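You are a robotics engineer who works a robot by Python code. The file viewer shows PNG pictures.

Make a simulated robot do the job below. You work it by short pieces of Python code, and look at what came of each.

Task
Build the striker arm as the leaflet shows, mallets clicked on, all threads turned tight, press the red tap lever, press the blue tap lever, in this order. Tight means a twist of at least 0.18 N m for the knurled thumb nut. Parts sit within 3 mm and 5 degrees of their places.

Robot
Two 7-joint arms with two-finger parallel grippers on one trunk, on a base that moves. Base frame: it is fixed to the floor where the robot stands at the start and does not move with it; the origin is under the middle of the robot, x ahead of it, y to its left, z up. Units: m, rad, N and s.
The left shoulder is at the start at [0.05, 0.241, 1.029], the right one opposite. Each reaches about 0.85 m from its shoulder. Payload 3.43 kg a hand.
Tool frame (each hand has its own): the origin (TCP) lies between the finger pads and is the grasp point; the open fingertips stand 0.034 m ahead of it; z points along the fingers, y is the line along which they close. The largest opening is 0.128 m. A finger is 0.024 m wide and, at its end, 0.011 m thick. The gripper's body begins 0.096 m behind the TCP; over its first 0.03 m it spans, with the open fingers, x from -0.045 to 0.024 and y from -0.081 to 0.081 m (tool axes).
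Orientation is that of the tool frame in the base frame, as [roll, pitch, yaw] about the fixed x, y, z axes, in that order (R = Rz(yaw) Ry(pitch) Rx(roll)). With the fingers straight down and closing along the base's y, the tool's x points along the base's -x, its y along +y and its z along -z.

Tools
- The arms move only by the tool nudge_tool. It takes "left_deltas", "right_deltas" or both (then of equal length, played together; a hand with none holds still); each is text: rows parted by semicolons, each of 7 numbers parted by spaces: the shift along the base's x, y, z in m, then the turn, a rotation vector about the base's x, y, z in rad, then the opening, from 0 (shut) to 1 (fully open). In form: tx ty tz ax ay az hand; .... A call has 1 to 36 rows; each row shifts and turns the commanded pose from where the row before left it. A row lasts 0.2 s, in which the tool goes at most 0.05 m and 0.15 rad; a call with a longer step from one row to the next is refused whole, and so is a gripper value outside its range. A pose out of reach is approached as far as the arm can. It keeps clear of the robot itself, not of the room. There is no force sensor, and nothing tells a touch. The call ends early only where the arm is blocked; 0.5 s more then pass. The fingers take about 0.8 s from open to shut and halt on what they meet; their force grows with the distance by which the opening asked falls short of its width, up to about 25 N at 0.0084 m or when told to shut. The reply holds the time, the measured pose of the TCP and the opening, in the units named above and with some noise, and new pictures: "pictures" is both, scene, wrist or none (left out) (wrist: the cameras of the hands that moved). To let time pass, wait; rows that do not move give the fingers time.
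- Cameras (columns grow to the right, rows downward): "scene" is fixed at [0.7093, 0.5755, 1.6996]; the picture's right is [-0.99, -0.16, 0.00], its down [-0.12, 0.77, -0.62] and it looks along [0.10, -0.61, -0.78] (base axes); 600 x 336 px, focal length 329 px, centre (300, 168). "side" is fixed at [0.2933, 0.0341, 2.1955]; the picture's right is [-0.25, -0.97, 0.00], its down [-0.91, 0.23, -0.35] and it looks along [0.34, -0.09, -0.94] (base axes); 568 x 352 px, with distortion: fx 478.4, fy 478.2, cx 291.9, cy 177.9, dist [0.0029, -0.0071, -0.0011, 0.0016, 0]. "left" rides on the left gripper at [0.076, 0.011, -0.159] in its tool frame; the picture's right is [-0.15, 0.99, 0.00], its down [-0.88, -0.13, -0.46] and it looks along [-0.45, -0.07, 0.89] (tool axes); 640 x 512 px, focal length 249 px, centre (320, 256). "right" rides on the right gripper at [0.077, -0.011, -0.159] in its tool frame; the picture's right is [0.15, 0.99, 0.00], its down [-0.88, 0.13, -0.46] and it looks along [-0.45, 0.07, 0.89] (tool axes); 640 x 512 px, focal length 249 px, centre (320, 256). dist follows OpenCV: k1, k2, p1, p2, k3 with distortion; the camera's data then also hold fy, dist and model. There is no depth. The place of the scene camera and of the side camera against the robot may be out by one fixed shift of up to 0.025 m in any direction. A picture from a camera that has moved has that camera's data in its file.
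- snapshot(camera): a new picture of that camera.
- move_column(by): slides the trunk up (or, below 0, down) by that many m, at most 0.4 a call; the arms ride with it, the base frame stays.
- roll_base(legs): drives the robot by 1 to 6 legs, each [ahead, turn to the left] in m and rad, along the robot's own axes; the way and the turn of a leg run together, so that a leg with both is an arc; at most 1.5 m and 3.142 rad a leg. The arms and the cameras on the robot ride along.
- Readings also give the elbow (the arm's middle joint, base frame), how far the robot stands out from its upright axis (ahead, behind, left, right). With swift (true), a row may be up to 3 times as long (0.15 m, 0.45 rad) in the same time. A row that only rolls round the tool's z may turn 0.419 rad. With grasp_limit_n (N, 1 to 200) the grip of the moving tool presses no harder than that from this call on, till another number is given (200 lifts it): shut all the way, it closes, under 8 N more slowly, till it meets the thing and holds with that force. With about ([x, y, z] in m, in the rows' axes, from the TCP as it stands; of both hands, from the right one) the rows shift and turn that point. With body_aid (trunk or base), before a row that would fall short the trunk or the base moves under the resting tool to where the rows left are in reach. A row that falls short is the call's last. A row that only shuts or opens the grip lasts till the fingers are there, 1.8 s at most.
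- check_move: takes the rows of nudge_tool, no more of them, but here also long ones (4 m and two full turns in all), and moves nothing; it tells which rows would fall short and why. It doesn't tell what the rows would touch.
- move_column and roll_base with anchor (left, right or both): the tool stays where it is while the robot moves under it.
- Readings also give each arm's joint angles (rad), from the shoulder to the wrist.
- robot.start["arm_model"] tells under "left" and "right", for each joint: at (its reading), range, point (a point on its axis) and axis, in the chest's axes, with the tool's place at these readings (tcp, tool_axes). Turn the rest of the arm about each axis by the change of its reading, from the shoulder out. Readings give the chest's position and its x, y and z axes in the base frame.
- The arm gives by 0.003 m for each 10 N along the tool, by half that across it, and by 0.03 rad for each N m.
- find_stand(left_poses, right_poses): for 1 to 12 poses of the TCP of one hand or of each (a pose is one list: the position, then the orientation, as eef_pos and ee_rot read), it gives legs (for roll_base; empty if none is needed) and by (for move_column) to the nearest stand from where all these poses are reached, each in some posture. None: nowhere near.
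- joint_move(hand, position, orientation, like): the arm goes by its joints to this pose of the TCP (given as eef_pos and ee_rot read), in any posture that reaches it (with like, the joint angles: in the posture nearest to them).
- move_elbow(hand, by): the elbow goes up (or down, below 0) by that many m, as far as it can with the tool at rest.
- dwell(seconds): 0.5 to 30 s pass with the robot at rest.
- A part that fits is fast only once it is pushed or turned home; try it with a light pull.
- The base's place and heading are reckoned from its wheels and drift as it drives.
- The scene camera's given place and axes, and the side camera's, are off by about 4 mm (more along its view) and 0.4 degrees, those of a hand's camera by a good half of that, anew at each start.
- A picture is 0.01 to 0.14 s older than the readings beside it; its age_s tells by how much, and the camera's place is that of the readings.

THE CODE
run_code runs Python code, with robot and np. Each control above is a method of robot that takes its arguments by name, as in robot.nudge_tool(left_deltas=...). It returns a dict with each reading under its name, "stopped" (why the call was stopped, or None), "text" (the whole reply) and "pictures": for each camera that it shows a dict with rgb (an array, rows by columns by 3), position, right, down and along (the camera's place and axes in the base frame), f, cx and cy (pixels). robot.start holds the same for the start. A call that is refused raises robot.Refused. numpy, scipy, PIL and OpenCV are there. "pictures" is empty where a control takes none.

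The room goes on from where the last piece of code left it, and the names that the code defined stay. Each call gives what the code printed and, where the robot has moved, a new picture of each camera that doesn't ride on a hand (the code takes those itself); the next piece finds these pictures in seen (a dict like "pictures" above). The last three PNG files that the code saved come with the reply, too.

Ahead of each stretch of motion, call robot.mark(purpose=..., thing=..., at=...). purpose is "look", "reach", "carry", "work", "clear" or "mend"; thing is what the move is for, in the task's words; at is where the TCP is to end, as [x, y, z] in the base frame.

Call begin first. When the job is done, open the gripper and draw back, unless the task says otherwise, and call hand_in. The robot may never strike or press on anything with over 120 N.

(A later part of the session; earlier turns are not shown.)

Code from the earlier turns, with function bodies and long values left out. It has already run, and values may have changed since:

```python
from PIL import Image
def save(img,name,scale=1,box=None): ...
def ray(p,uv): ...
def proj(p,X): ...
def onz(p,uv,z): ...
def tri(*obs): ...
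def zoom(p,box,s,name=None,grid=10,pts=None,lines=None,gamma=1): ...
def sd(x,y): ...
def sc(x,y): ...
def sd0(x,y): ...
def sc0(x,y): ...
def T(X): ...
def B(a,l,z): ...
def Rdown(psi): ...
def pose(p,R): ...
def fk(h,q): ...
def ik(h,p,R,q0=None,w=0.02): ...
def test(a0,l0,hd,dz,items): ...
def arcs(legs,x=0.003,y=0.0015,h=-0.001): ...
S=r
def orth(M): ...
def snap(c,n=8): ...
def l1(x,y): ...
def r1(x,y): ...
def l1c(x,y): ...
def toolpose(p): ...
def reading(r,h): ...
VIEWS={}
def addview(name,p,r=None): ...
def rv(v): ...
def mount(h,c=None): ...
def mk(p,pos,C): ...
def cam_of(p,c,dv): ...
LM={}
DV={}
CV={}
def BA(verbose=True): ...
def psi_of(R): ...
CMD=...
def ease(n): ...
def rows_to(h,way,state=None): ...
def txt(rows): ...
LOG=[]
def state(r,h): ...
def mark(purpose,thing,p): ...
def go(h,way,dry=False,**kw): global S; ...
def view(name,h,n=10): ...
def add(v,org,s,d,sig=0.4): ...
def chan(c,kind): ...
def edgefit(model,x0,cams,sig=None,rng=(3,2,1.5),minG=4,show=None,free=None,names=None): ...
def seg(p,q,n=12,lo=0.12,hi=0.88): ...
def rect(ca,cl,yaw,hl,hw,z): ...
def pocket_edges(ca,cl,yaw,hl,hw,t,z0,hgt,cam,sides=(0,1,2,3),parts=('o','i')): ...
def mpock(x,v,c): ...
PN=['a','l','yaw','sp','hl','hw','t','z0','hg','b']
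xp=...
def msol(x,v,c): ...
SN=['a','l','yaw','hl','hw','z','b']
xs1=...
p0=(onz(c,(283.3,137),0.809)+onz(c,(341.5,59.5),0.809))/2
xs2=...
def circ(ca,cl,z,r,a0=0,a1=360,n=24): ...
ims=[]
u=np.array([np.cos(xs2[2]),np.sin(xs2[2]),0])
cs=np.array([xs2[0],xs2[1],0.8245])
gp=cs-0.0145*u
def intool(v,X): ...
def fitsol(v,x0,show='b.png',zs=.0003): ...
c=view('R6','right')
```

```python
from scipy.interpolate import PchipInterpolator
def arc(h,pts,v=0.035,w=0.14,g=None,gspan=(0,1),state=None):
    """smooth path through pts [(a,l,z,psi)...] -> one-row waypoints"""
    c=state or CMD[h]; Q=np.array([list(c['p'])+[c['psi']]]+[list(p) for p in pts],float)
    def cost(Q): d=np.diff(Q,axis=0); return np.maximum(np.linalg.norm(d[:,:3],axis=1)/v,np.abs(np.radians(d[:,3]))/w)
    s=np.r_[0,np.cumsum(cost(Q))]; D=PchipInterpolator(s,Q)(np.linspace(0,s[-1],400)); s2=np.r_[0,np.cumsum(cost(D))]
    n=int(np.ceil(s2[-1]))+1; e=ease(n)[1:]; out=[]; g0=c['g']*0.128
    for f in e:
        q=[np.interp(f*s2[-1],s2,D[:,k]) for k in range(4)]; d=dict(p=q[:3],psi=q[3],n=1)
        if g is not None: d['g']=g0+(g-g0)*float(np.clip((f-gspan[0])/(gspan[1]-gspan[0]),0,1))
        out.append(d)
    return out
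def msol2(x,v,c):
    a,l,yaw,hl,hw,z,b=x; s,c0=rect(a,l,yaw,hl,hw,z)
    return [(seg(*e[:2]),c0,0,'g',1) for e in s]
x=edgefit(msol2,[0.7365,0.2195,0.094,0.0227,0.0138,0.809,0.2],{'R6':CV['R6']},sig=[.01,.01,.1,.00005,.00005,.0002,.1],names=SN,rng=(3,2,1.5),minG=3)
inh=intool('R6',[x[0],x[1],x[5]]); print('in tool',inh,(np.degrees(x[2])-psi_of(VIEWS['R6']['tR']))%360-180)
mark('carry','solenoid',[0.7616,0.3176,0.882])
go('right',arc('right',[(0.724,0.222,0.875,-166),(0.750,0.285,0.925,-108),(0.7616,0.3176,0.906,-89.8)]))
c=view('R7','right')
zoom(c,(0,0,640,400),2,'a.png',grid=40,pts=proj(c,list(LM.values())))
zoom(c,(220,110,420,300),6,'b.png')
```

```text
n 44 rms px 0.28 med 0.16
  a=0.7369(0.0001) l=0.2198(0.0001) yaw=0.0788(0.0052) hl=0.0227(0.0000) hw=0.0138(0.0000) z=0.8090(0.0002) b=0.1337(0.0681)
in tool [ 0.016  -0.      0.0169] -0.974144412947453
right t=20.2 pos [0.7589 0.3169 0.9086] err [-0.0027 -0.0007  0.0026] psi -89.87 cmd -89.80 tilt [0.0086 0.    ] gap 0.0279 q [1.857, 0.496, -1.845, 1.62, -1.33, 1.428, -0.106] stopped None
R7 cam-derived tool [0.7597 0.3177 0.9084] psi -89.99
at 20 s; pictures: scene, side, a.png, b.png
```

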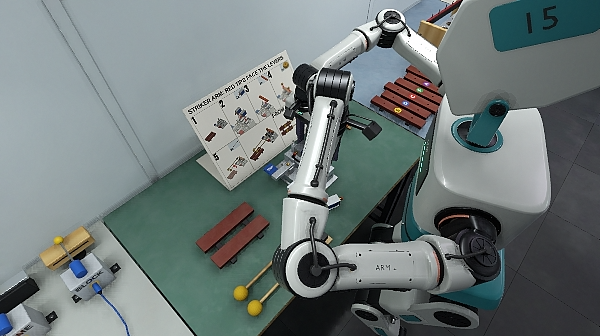

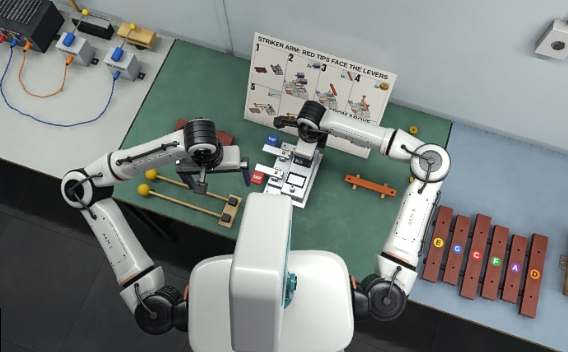

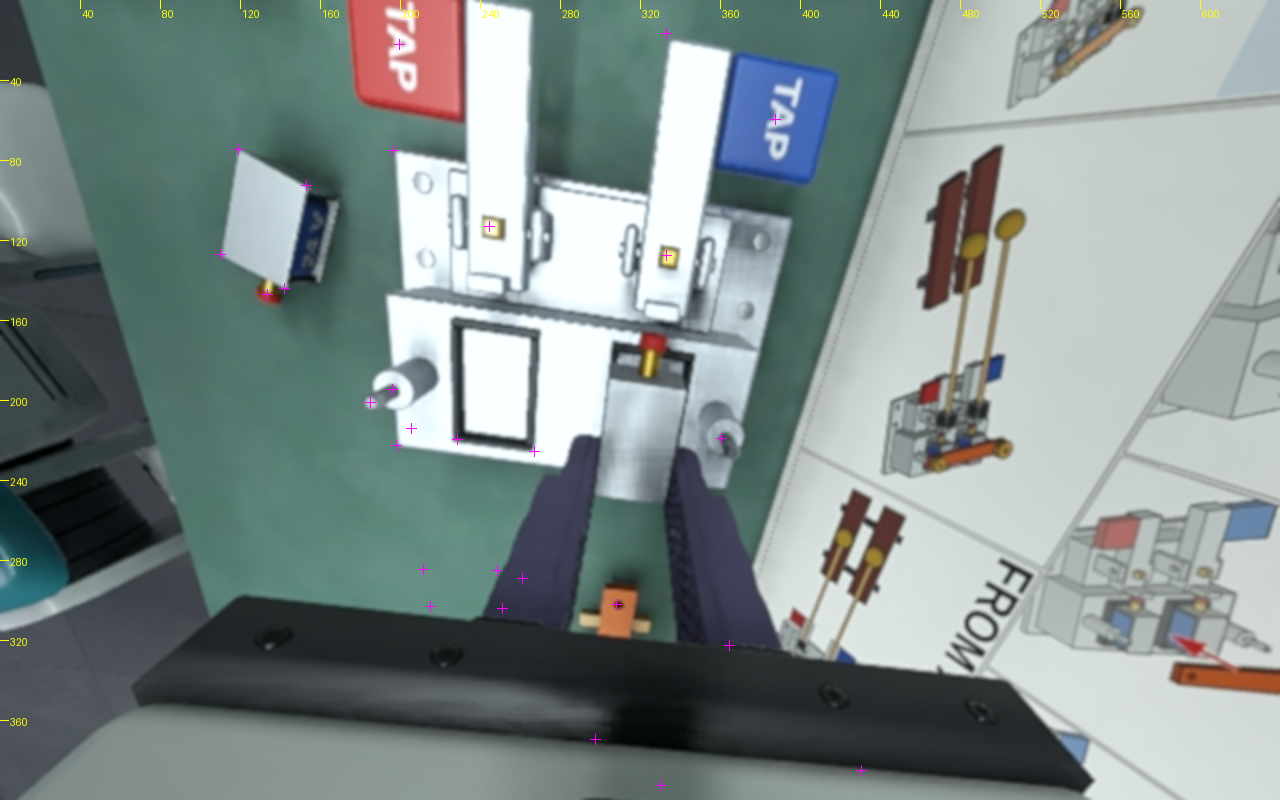

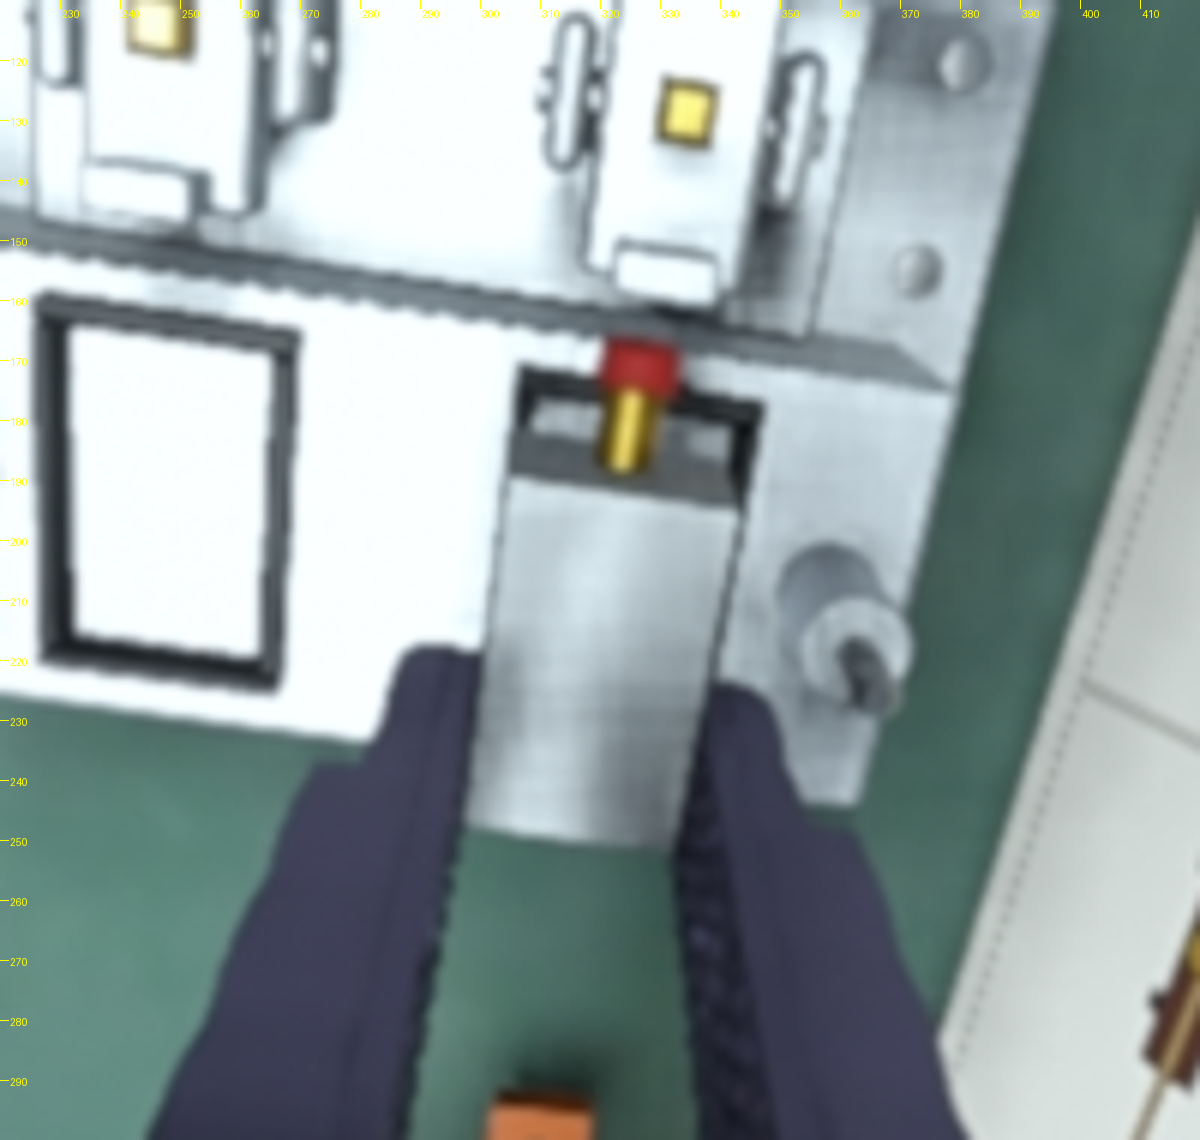

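```python
add('R7',(220,110),6,dict(pegB=(687,113),postF=(857,651),studF=(872,688)),0.35)
add('R7',(0,0),2,dict(pegR=(492,228),postN=(393,389),studN=(371,402),barh1=(618,604),s1tip=(268,294),red=(402,46),blue=(778,120),s1_b=(239,151),s1_a=(222,255),s1_c=(308,188),plate_c1=(396,151),blk_c=(399,446)),0.6)
BA(False); print(DV['R7'],VIEWS['R7']['tt']+DV['R7'][:3]-VIEWS['R7']['cmd']['p'])
for k in('pegR','pegB','postN','postF','studN','studF','barh1','barh2','nut1','nut2'): print(k,LM[k])
def mpockR(x,v,c):
    a,l,yaw,sp,hl,hw,t,z0,hg,b=x; out=[]
    for sg in(-1,1):
        ca,cl=a+sg*sp*np.sin(yaw),l-sg*sp*np.cos(yaw)
        if v in HELD and sg==HELD[v]:
            out+=pocket_edges(ca,cl,yaw,hl,hw,t,z0,hg,c,sides=(0,))
        else:
            out+=pocket_edges(ca,cl,yaw,hl,hw,t,z0,hg,c,parts=('i',))
            out+=pocket_edges(ca,cl,yaw,hl,hw,t,z0,hg,c,parts=('o',),sides=(1,2,3) if v in('R1','R2','R3','R4') else (0,1,2,3))
    return out
HELD={'R7':1}
xp=edgefit(mpockR,xp,{v:CV[v] for v in('R2','R3','R4','R7')},sig=[.01,.01,.05,.01,.01,.01,.003,.01,.005,1],show='a.png',names=PN,minG=15)
x7=edgefit(mpockR,xp,{'R7':CV['R7']},sig=[.01,.01,.05,.00002,.00002,.00002,.00002,.001,.00002,.3],names=PN,minG=15)
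def toolw(v,X):
    p=VIEWS[v]; dv=DV.get(v,np.zeros(6)); return p['tt']+dv[:3]+(rv(dv[3:])@p['tR'])@np.array(X)
def msol3(x,v,c):
    a,l,yaw,hl,hw,z,b=x; s,c0=rect(a,l,yaw,hl,hw,z); s2,_=rect(a,l,yaw,hl,hw,z-0.028)
    return [(seg(*e[:2]),c0,1,'g',1) for e in s]
X=toolw('R7',inh); print('pred',X)
xs=edgefit(msol3,[X[0],X[1],np.pi/2,0.0227,0.0138,X[2],0.2],{'R7':CV['R7']},sig=[.01,.01,.1,.0001,.0001,.0003,.2],names=SN,rng=(3,2,1.5),show='b.png')
print('pocket B',x7[0]+x7[3]*np.sin(x7[2]),x7[1]-x7[3]*np.cos(x7[2]),x7[7],'in tool',intool('R7',[xs[0],xs[1],xs[5]]))
```

```text
cal [-0.0006  0.0017  0.0039 -0.0038  0.0005 -0.0039] [0.0004 0.0007 0.0012 0.0027 0.0018 0.0017] 
    [ 0.0015 -0.0006 -0.0005 -0.0016  0.0048  0.0038] [0.0004 0.0005 0.0012 0.0016 0.0016 0.0015] 
shift [ 0.0042 -0.0047 -0.0139  0.0012] finger [ 0.0006 -0.0001 -0.0006] cost 39.938360606993896 221
[-0.0003  0.0001  0.0001  0.      0.0001  0.0002] [-0.0026 -0.0002  0.0026]
pegR [0.6942 0.3968 0.8509]
pegB [0.7622 0.3967 0.8496]
postN [0.6603 0.3338 0.8663]
postF [0.7965 0.3336 0.8665]
studN [0.6602 0.3336 0.8851]
studF [0.7956 0.3342 0.8842]
barh1 [0.7678 0.1853 0.7955]
barh2 [0.7681 0.0501 0.7958]
nut1 [ 0.8294 -0.0035  0.7939]
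nut2 [0.9947 0.0402 0.795 ]
n 491 rms px 0.41 med 0.33
  a=0.7278(0.0000) l=0.3334(0.0000) yaw=1.5733(0.0006) sp=0.0339(0.0000) hl=0.0237(0.0001) hw=0.0147(0.0001) t=0.0037(0.0001) z0=0.8371(0.0001) hg=0.0066(0.0001) b=0.3773(0.0732)
n 109 rms px 0.16 med 0.12
  a=0.7286(0.0001) l=0.3339(0.0001) yaw=1.5692(0.0013) sp=0.0339(0.0000) hl=0.0237(0.0000) hw=0.0147(0.0000) t=0.0037(0.0000) z0=0.8386(0.0004) hg=0.0066(0.0000) b=0.3333(0.0343)
pred [0.759  0.3335 0.8916]
n 48 rms px 0.32 med 0.21
  a=0.7593(0.0001) l=0.3334(0.0001) yaw=1.5644(0.0057) hl=0.0227(0.0001) hw=0.0136(0.0001) z=0.8916(0.0003) b=-0.0363(0.1397)
pocket B 0.762469135442603 0.33380667884693155 0.8386396736721841 in tool [0.016  0.0002 0.017 ]
at 20 s; pictures: a.png, b.png
```

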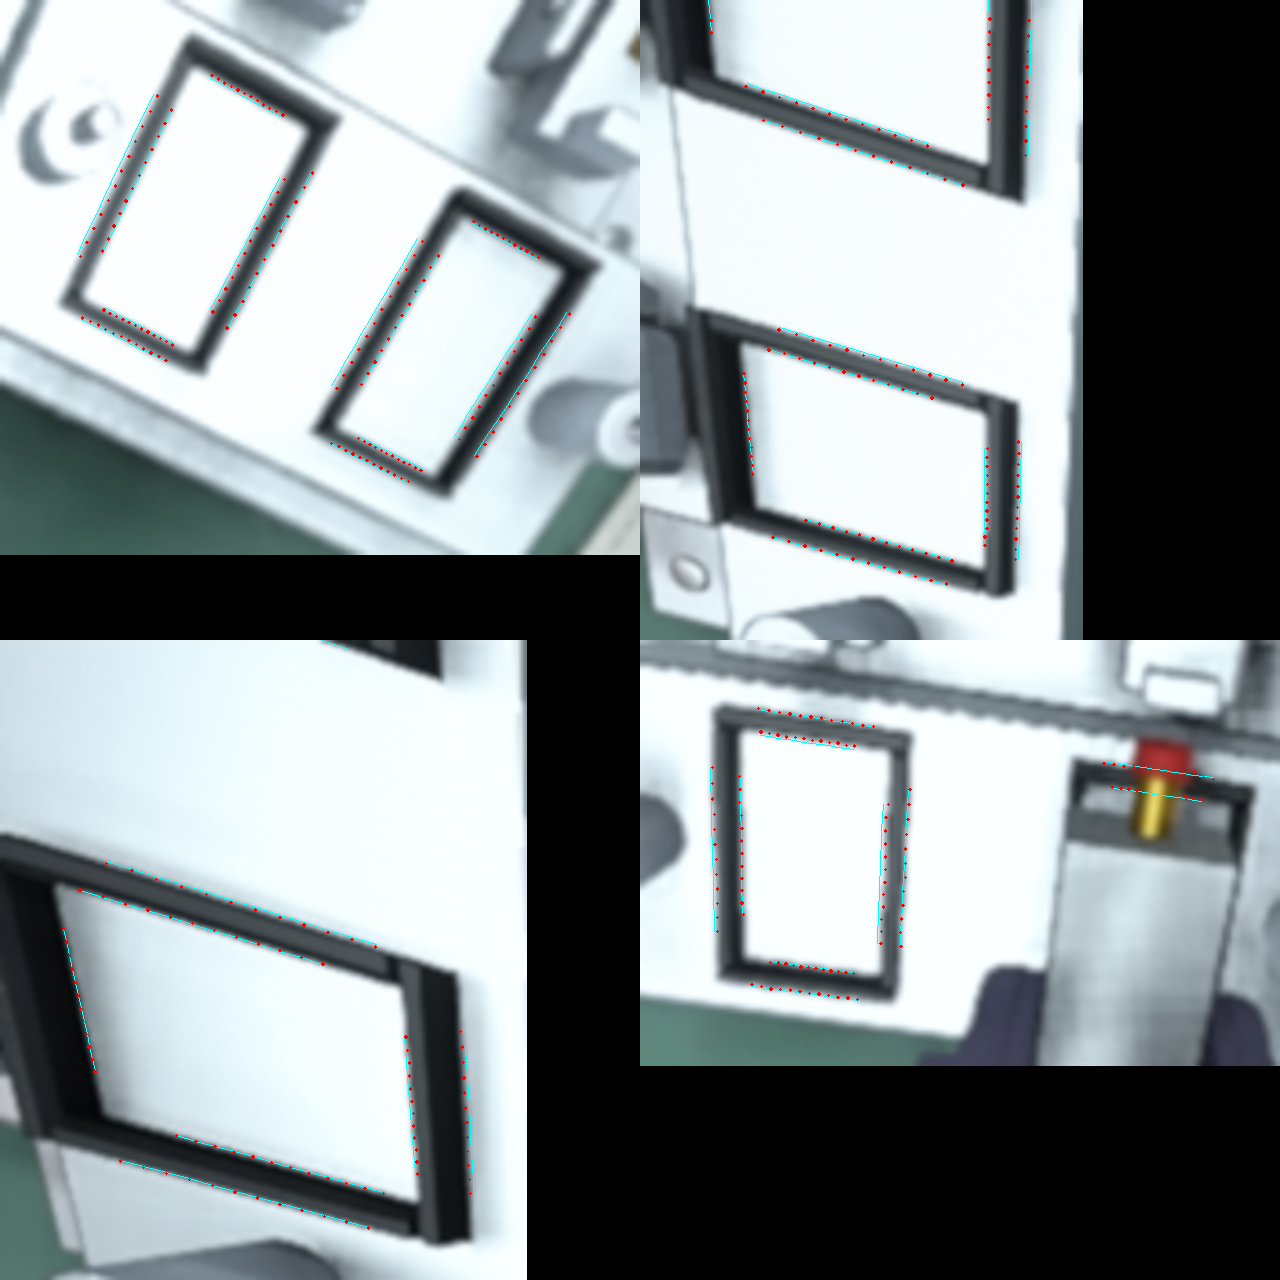

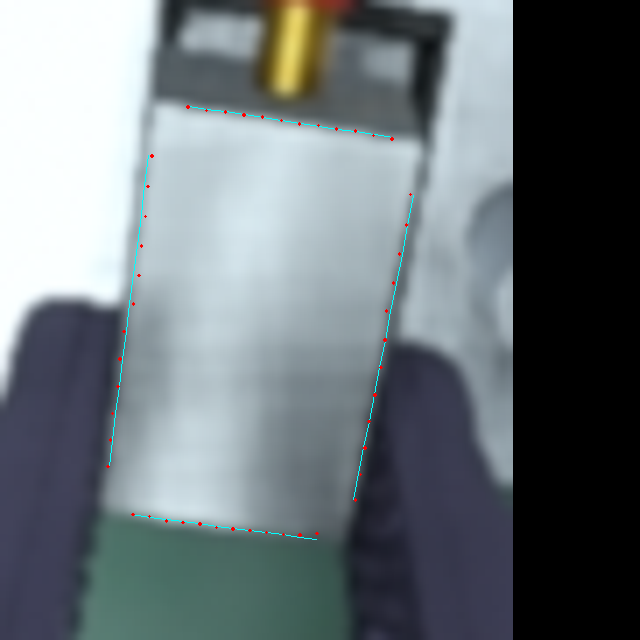

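```python
def chk_sol(v,sg,inh,show='b.png'):
    HELD[v]=sg
    x7=edgefit(mpockR if sg==1 else mpockB,xp,{v:CV[v]},sig=[.01,.01,.05,.00002,.00002,.00002,.00002,.0005,.00002,.3],names=PN,minG=15,show='a.png')
    X=toolw(v,inh)
    xs=edgefit(msol3,[X[0],X[1],np.pi/2,0.0227,0.0137,X[2],0.1],{v:CV[v]},sig=[.01,.01,.1,.0001,.0001,.0003,.2],names=SN,rng=(3,2,1.5),show=show)
    pk=np.array([x7[0]+sg*x7[3]*np.sin(x7[2]),x7[1]-sg*x7[3]*np.cos(x7[2]),x7[7]+0.028])
    print('pocket-solenoid',pk-[xs[0],xs[1],xs[5]],'yaw',np.degrees(x7[2]-xs[2]),'in tool',intool(v,[xs[0],xs[1],xs[5]]))
go('right',[dict(d=[0.0022,0.0003,-0.007],n=2)])
c=view('R8','right'); chk_sol('R8',1,inh)
```

```text
right t=21.0 pos [0.7626 0.3179 0.9015] err [-0.0012  0.      0.0025] psi -90.10 cmd -89.80 tilt [0.0066 0.002 ] gap 0.0279 q [1.848, 0.49, -1.866, 1.611, -1.335, 1.403, -0.112] stopped None
R8 cam-derived tool [0.7616 0.3177 0.9006] psi -90.14
n 108 rms px 0.16 med 0.08
  a=0.7286(0.0001) l=0.3336(0.0001) yaw=1.5676(0.0014) sp=0.0339(0.0000) hl=0.0237(0.0000) hw=0.0147(0.0000) t=0.0037(0.0000) z0=0.8378(0.0003) hg=0.0066(0.0000) b=0.3246(0.0349)
n 48 rms px 0.27 med 0.11
  a=0.7621(0.0001) l=0.3339(0.0001) yaw=1.5816(0.0046) hl=0.0227(0.0001) hw=0.0137(0.0001) z=0.8841(0.0003) b=-0.0067(0.1055)
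pocket-solenoid [ 0.0004 -0.0004 -0.0183] yaw -0.804128006720818 in tool [ 0.016  -0.0001  0.017 ]
at 21 s; pictures: scene, side, a.png, b.png
```

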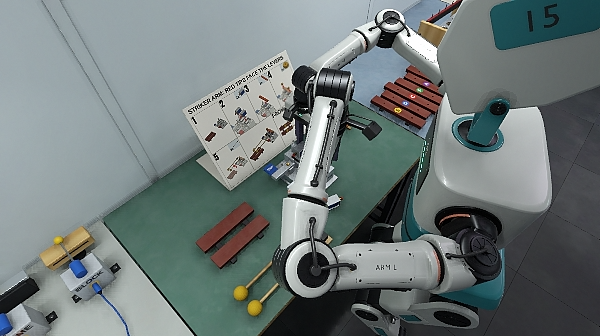

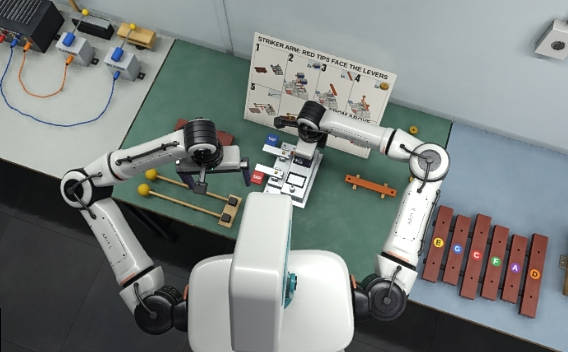

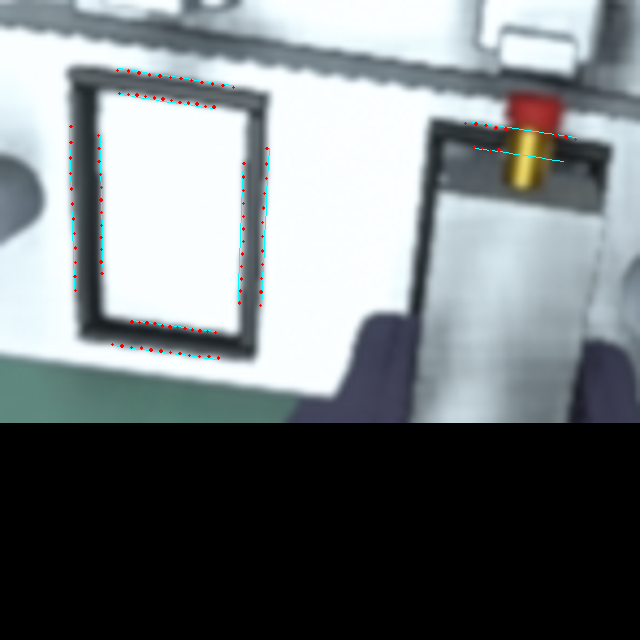

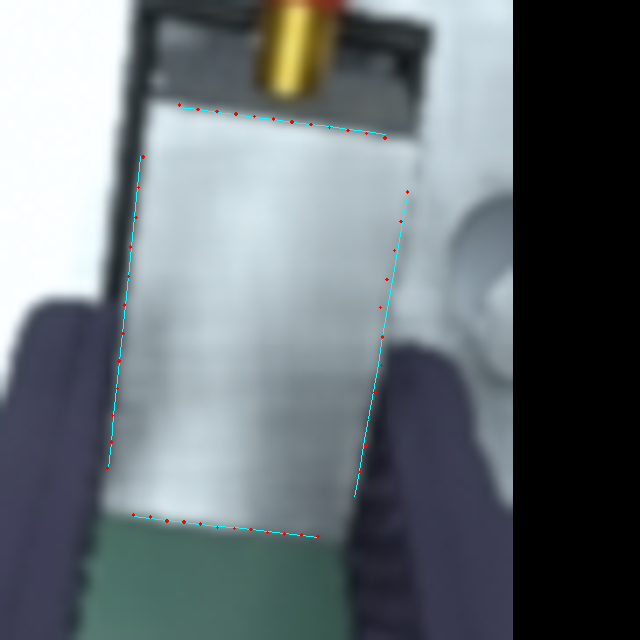

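```python
go('right',[dict(d=[0.0,-0.0003,-0.0188],n=5)])
c=view('R9','right'); chk_sol('R9',1,inh)
zoom(c,(220,130,420,300),6,'b.png')
```

```text
right t=22.2 pos [0.7616 0.3176 0.8846] err [-0.0022  0.      0.0044] psi -90.10 cmd -89.80 tilt [0.0066 0.002 ] gap 0.0279 q [1.819, 0.487, -1.88, 1.609, -1.36, 1.377, -0.108] stopped None
R9 cam-derived tool [0.7614 0.3186 0.8845] psi -90.05
n 111 rms px 0.19 med 0.10
  a=0.7281(0.0001) l=0.3339(0.0001) yaw=1.5678(0.0012) sp=0.0339(0.0000) hl=0.0237(0.0000) hw=0.0147(0.0000) t=0.0037(0.0000) z0=0.8380(0.0003) hg=0.0066(0.0000) b=0.3072(0.0357)
n 48 rms px 0.13 med 0.08
  a=0.7616(0.0001) l=0.3341(0.0001) yaw=1.5743(0.0043) hl=0.0227(0.0001) hw=0.0137(0.0001) z=0.8676(0.0003) b=0.0836(0.0995)
pocket-solenoid [ 0.0004 -0.0002 -0.0016] yaw -0.3734465153397433 in tool [ 0.0159 -0.      0.0169]
at 22 s; pictures: scene, side, a.png, b.png
```

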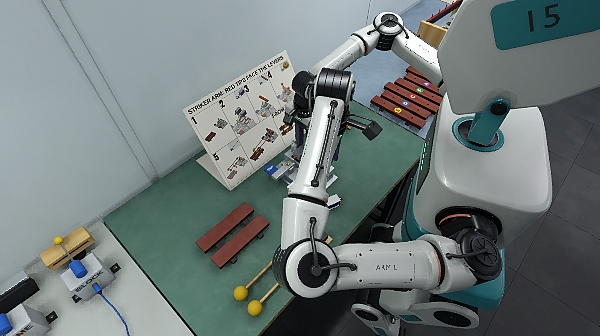

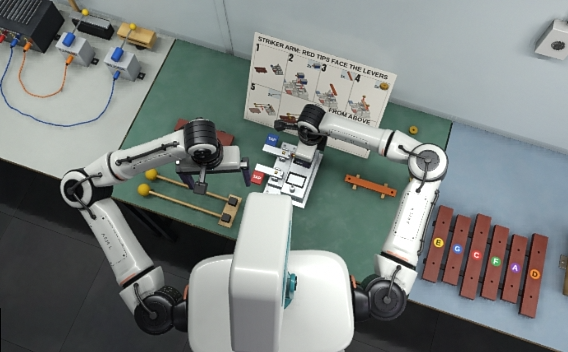

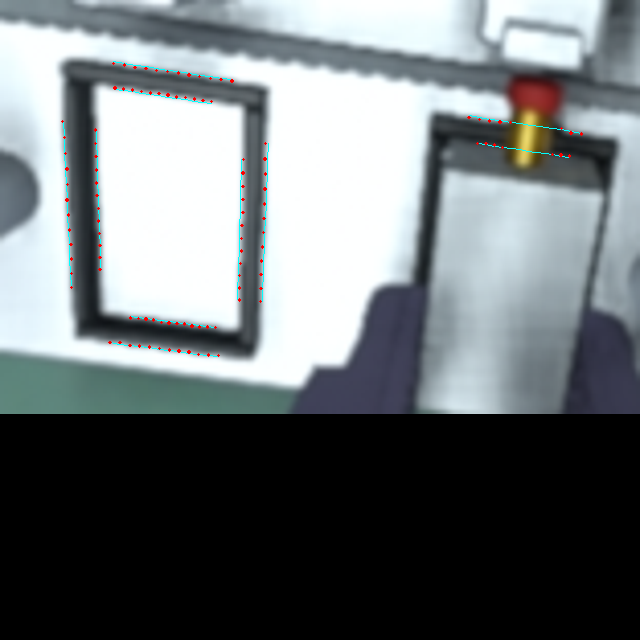

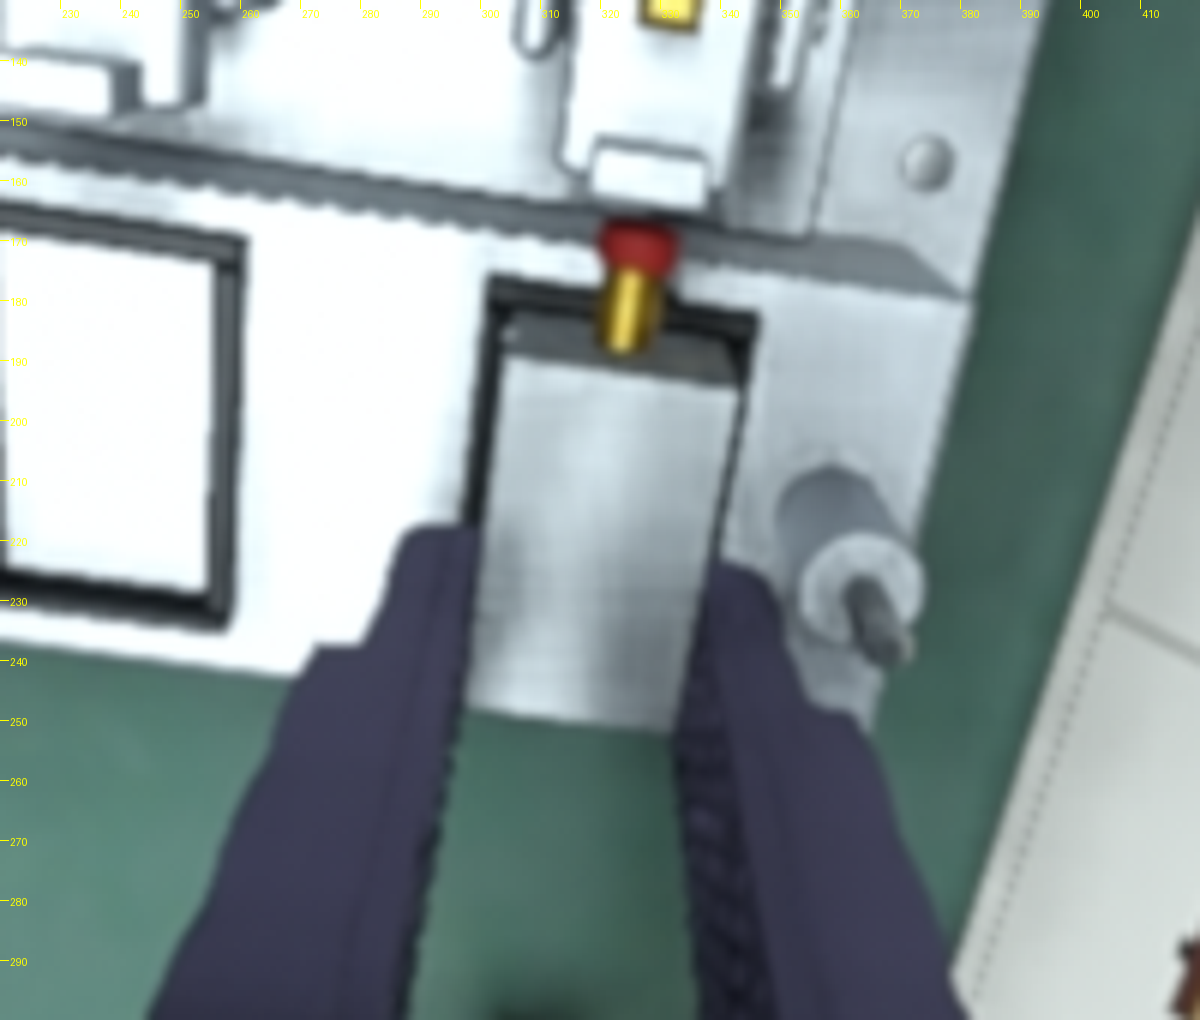

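```python
go('right',[dict(d=[0.0,0.0,-0.002],n=1)])
c=view('R10','right'); chk_sol('R10',1,inh)
```

```text
right t=22.5 pos [0.7616 0.3176 0.8845] err [-0.0022  0.      0.0063] psi -90.10 cmd -89.80 tilt [0.0066 0.002 ] gap 0.0279 q [1.819, 0.487, -1.878, 1.609, -1.361, 1.377, -0.108] stopped None
R10 cam-derived tool [0.7615 0.3187 0.8845] psi -90.07
n 110 rms px 0.19 med 0.15
  a=0.7281(0.0001) l=0.3340(0.0001) yaw=1.5680(0.0012) sp=0.0339(0.0000) hl=0.0237(0.0000) hw=0.0147(0.0000) t=0.0037(0.0000) z0=0.8380(0.0003) hg=0.0066(0.0000) b=0.3075(0.0365)
n 48 rms px 0.14 med 0.10
  a=0.7616(0.0001) l=0.3341(0.0001) yaw=1.5751(0.0043) hl=0.0227(0.0001) hw=0.0137(0.0001) z=0.8676(0.0003) b=0.0816(0.0996)
pocket-solenoid [ 0.0003 -0.0003 -0.0016] yaw -0.4090695106024401 in tool [ 0.016  -0.      0.0169]
at 23 s; pictures: scene, side, a.png, b.png
```

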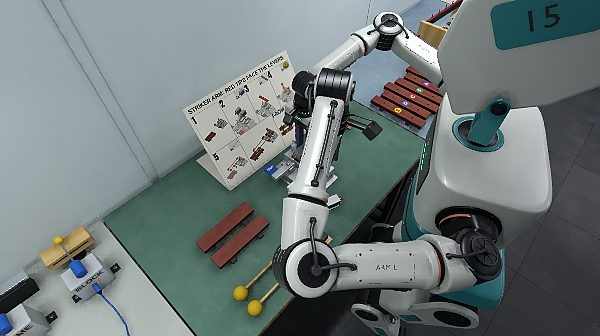

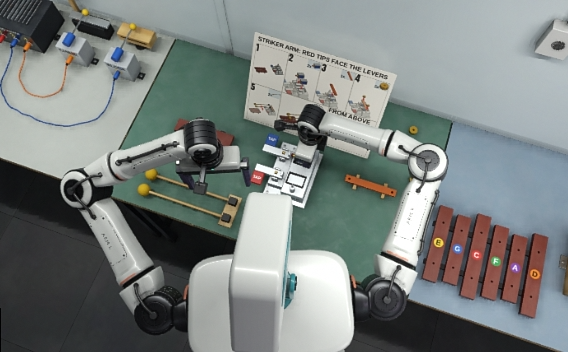

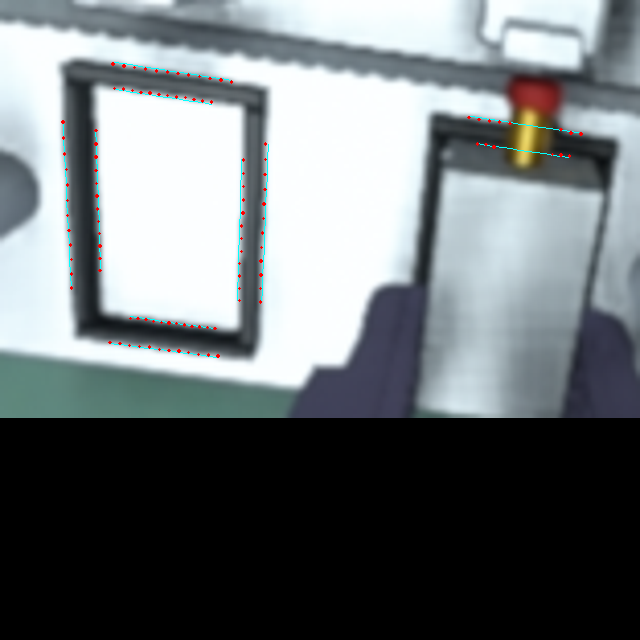

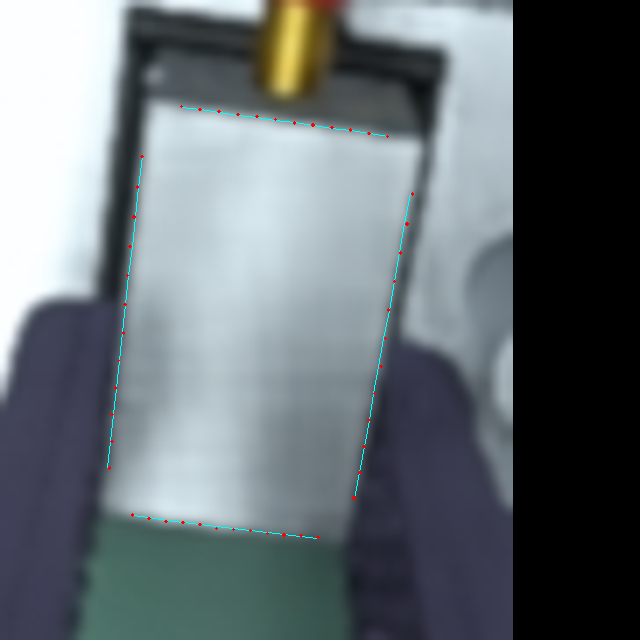

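```python
def go2(lw,rw,dry=False,**kw):
    global S
    rl,cl=rows_to('left',lw); rr,cr=rows_to('right',rw); n=max(len(rl),len(rr))
    rl+=[[0]*6+[cl['g']]]*(n-len(rl)); rr+=[[0]*6+[cr['g']]]*(n-len(rr))
    ck=robot.check_move(left_deltas=txt(rl),right_deltas=txt(rr))
    if dry or 'every row is in reach' not in ck['text']: print('NOT MOVED',n,ck['text']); return None
    S=robot.nudge_tool(left_deltas=txt(rl),right_deltas=txt(rr),**kw); CMD['left']=cl; CMD['right']=cr; LOG.append(('both',(cl,cr),S)); state(S,'left'); state(S,'right')
    return S
mark('clear','solenoid',CMD['right']['p']+[0,0,0.045])
go('right',[dict(d=[0,0,0.004],n=1),dict(g=0.0315,n=1),dict(d=[-0.0005,-0.002,0.036],n=3)])
u=np.array([np.cos(xs1[2]),np.sin(xs1[2]),0]); gp1=np.array([xs1[0],xs1[1],0.8255])-0.0155*u; print(gp1)
mark('reach','second solenoid',gp1)
go2(arc('left',[(0.565,0.44,0.98,48),(gp1[0],gp1[1],0.885,np.degrees(xs1[2])+180)],v=0.028,g=0.044,gspan=(0,0.7)),
    arc('right',[(0.765,0.25,0.935,-90),(0.769,0.14,0.905,-90),(0.769,0.1177,0.875,-90)],v=0.028,g=0.045,gspan=(0.3,0.7)))
c=view('L2','left'); zoom(c,(0,0,640,400),2,'a.png',grid=40,pts=proj(c,list(LM.values())))
c=view('R11','right'); zoom(c,(0,0,640,400),2,'b.png',grid=40,pts=proj(c,list(LM.values())))
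```

```text
right t=23.9 pos [0.7615 0.3137 0.9186] err [-0.0018 -0.0019  0.0004] psi -90.10 cmd -89.80 tilt [0.0066 0.002 ] gap 0.032 q [1.873, 0.503, -1.84, 1.613, -1.316, 1.442, -0.115] stopped None
[0.5887 0.3982 0.8255]
left t=26.6 pos [0.5896 0.3969 0.8825] err [ 0.0009 -0.0013 -0.0025] psi 69.48 cmd 69.19 tilt [ 0.0025 -0.0063] gap 0.0443 q [1.709, 0.319, -1.681, 1.937, 1.67, -1.456, 2.423] stopped None
right t=26.6 pos [0.7678 0.1185 0.8767] err [-0.0012  0.0008  0.0017] psi -89.93 cmd -90.00 tilt [0.0016 0.002 ] gap 0.0446 q [1.878, 1.117, -1.937, 1.97, -1.482, 1.44, -0.354] stopped None
L2 cam-derived tool [0.5892 0.3973 0.8845] psi 69.50
R11 cam-derived tool [0.7685 0.118  0.8773] psi -89.99
at 27 s; pictures: scene, side, a.png, b.png
```

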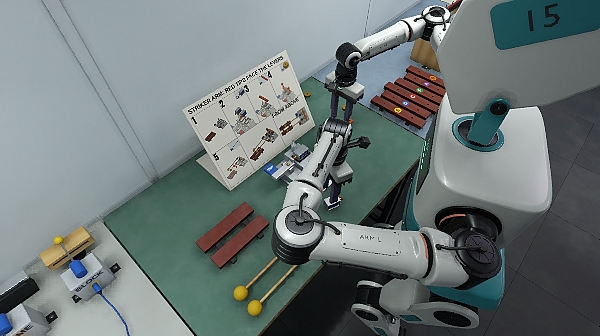

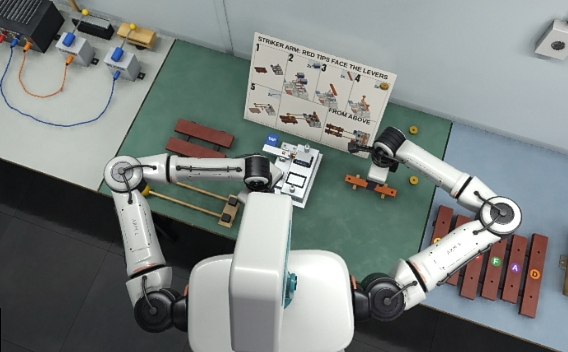

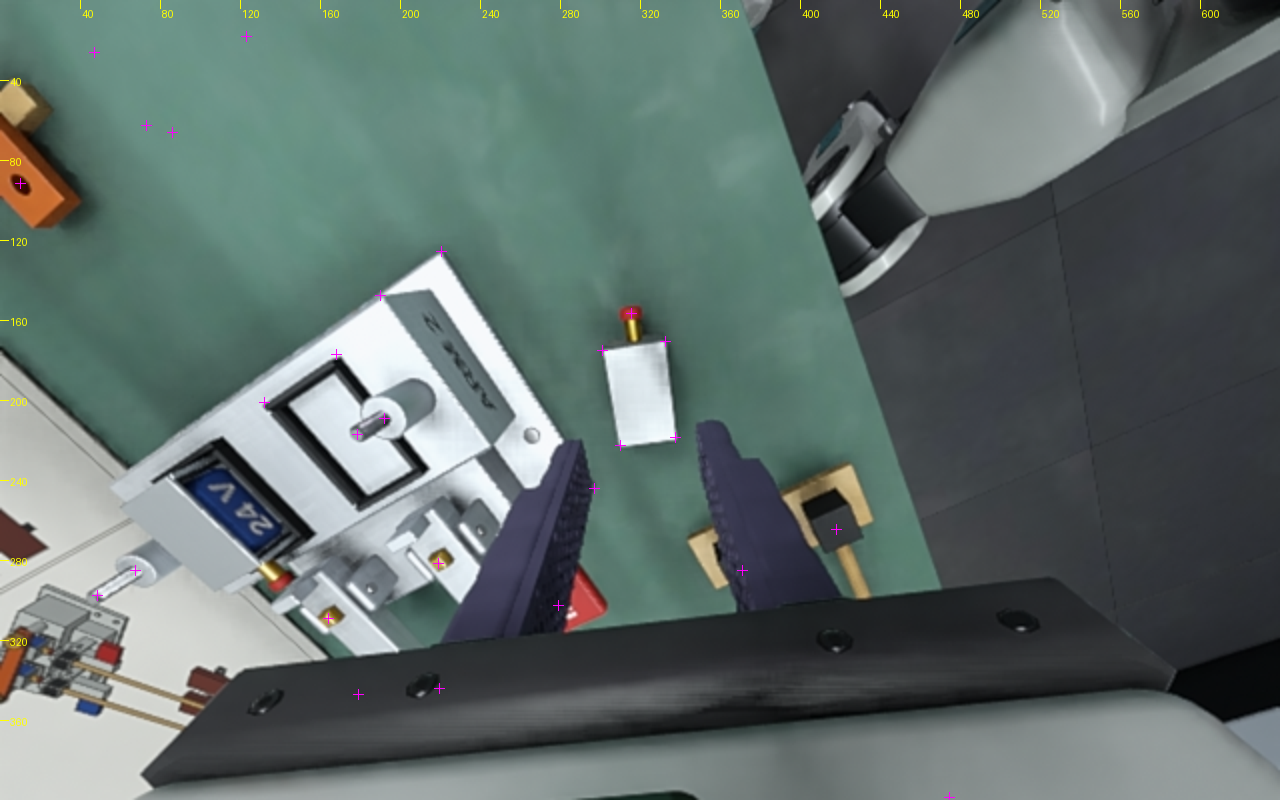

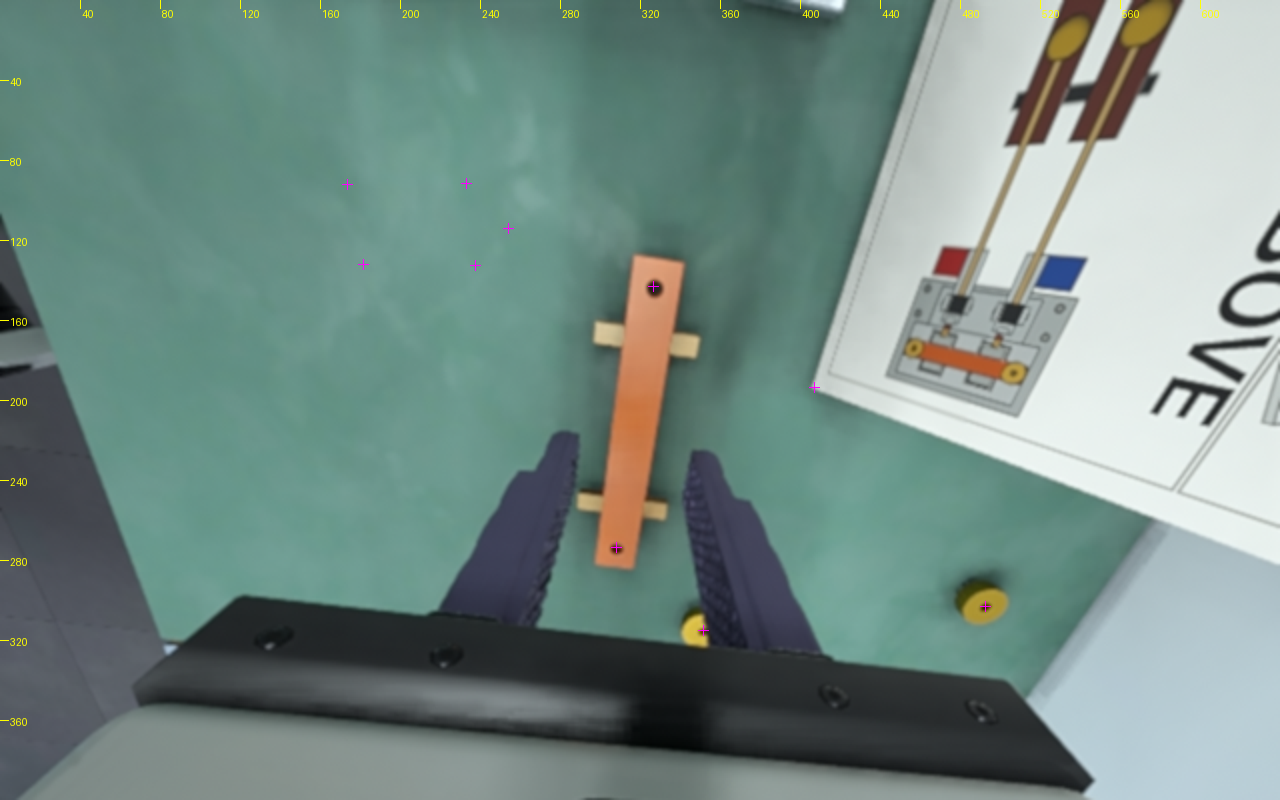

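```python
c=CV['L2']
zoom(c,(30,110,250,330),6,'a.png',grid=20)
zoom(c,(270,140,450,300),7,'b.png')
c=CV['R11']
a=np.array(zoom(c,(290,120,360,290),7)); b=np.array(zoom(c,(460,280,520,320),10)); 
im=Image.new('RGB',(1100,1190)); im.paste(Image.fromarray(a),(0,0)); im.paste(Image.fromarray(b),(500,0)); im.save('c.png')
```

```text
at 27 s; pictures: a.png, b.png, c.png
```

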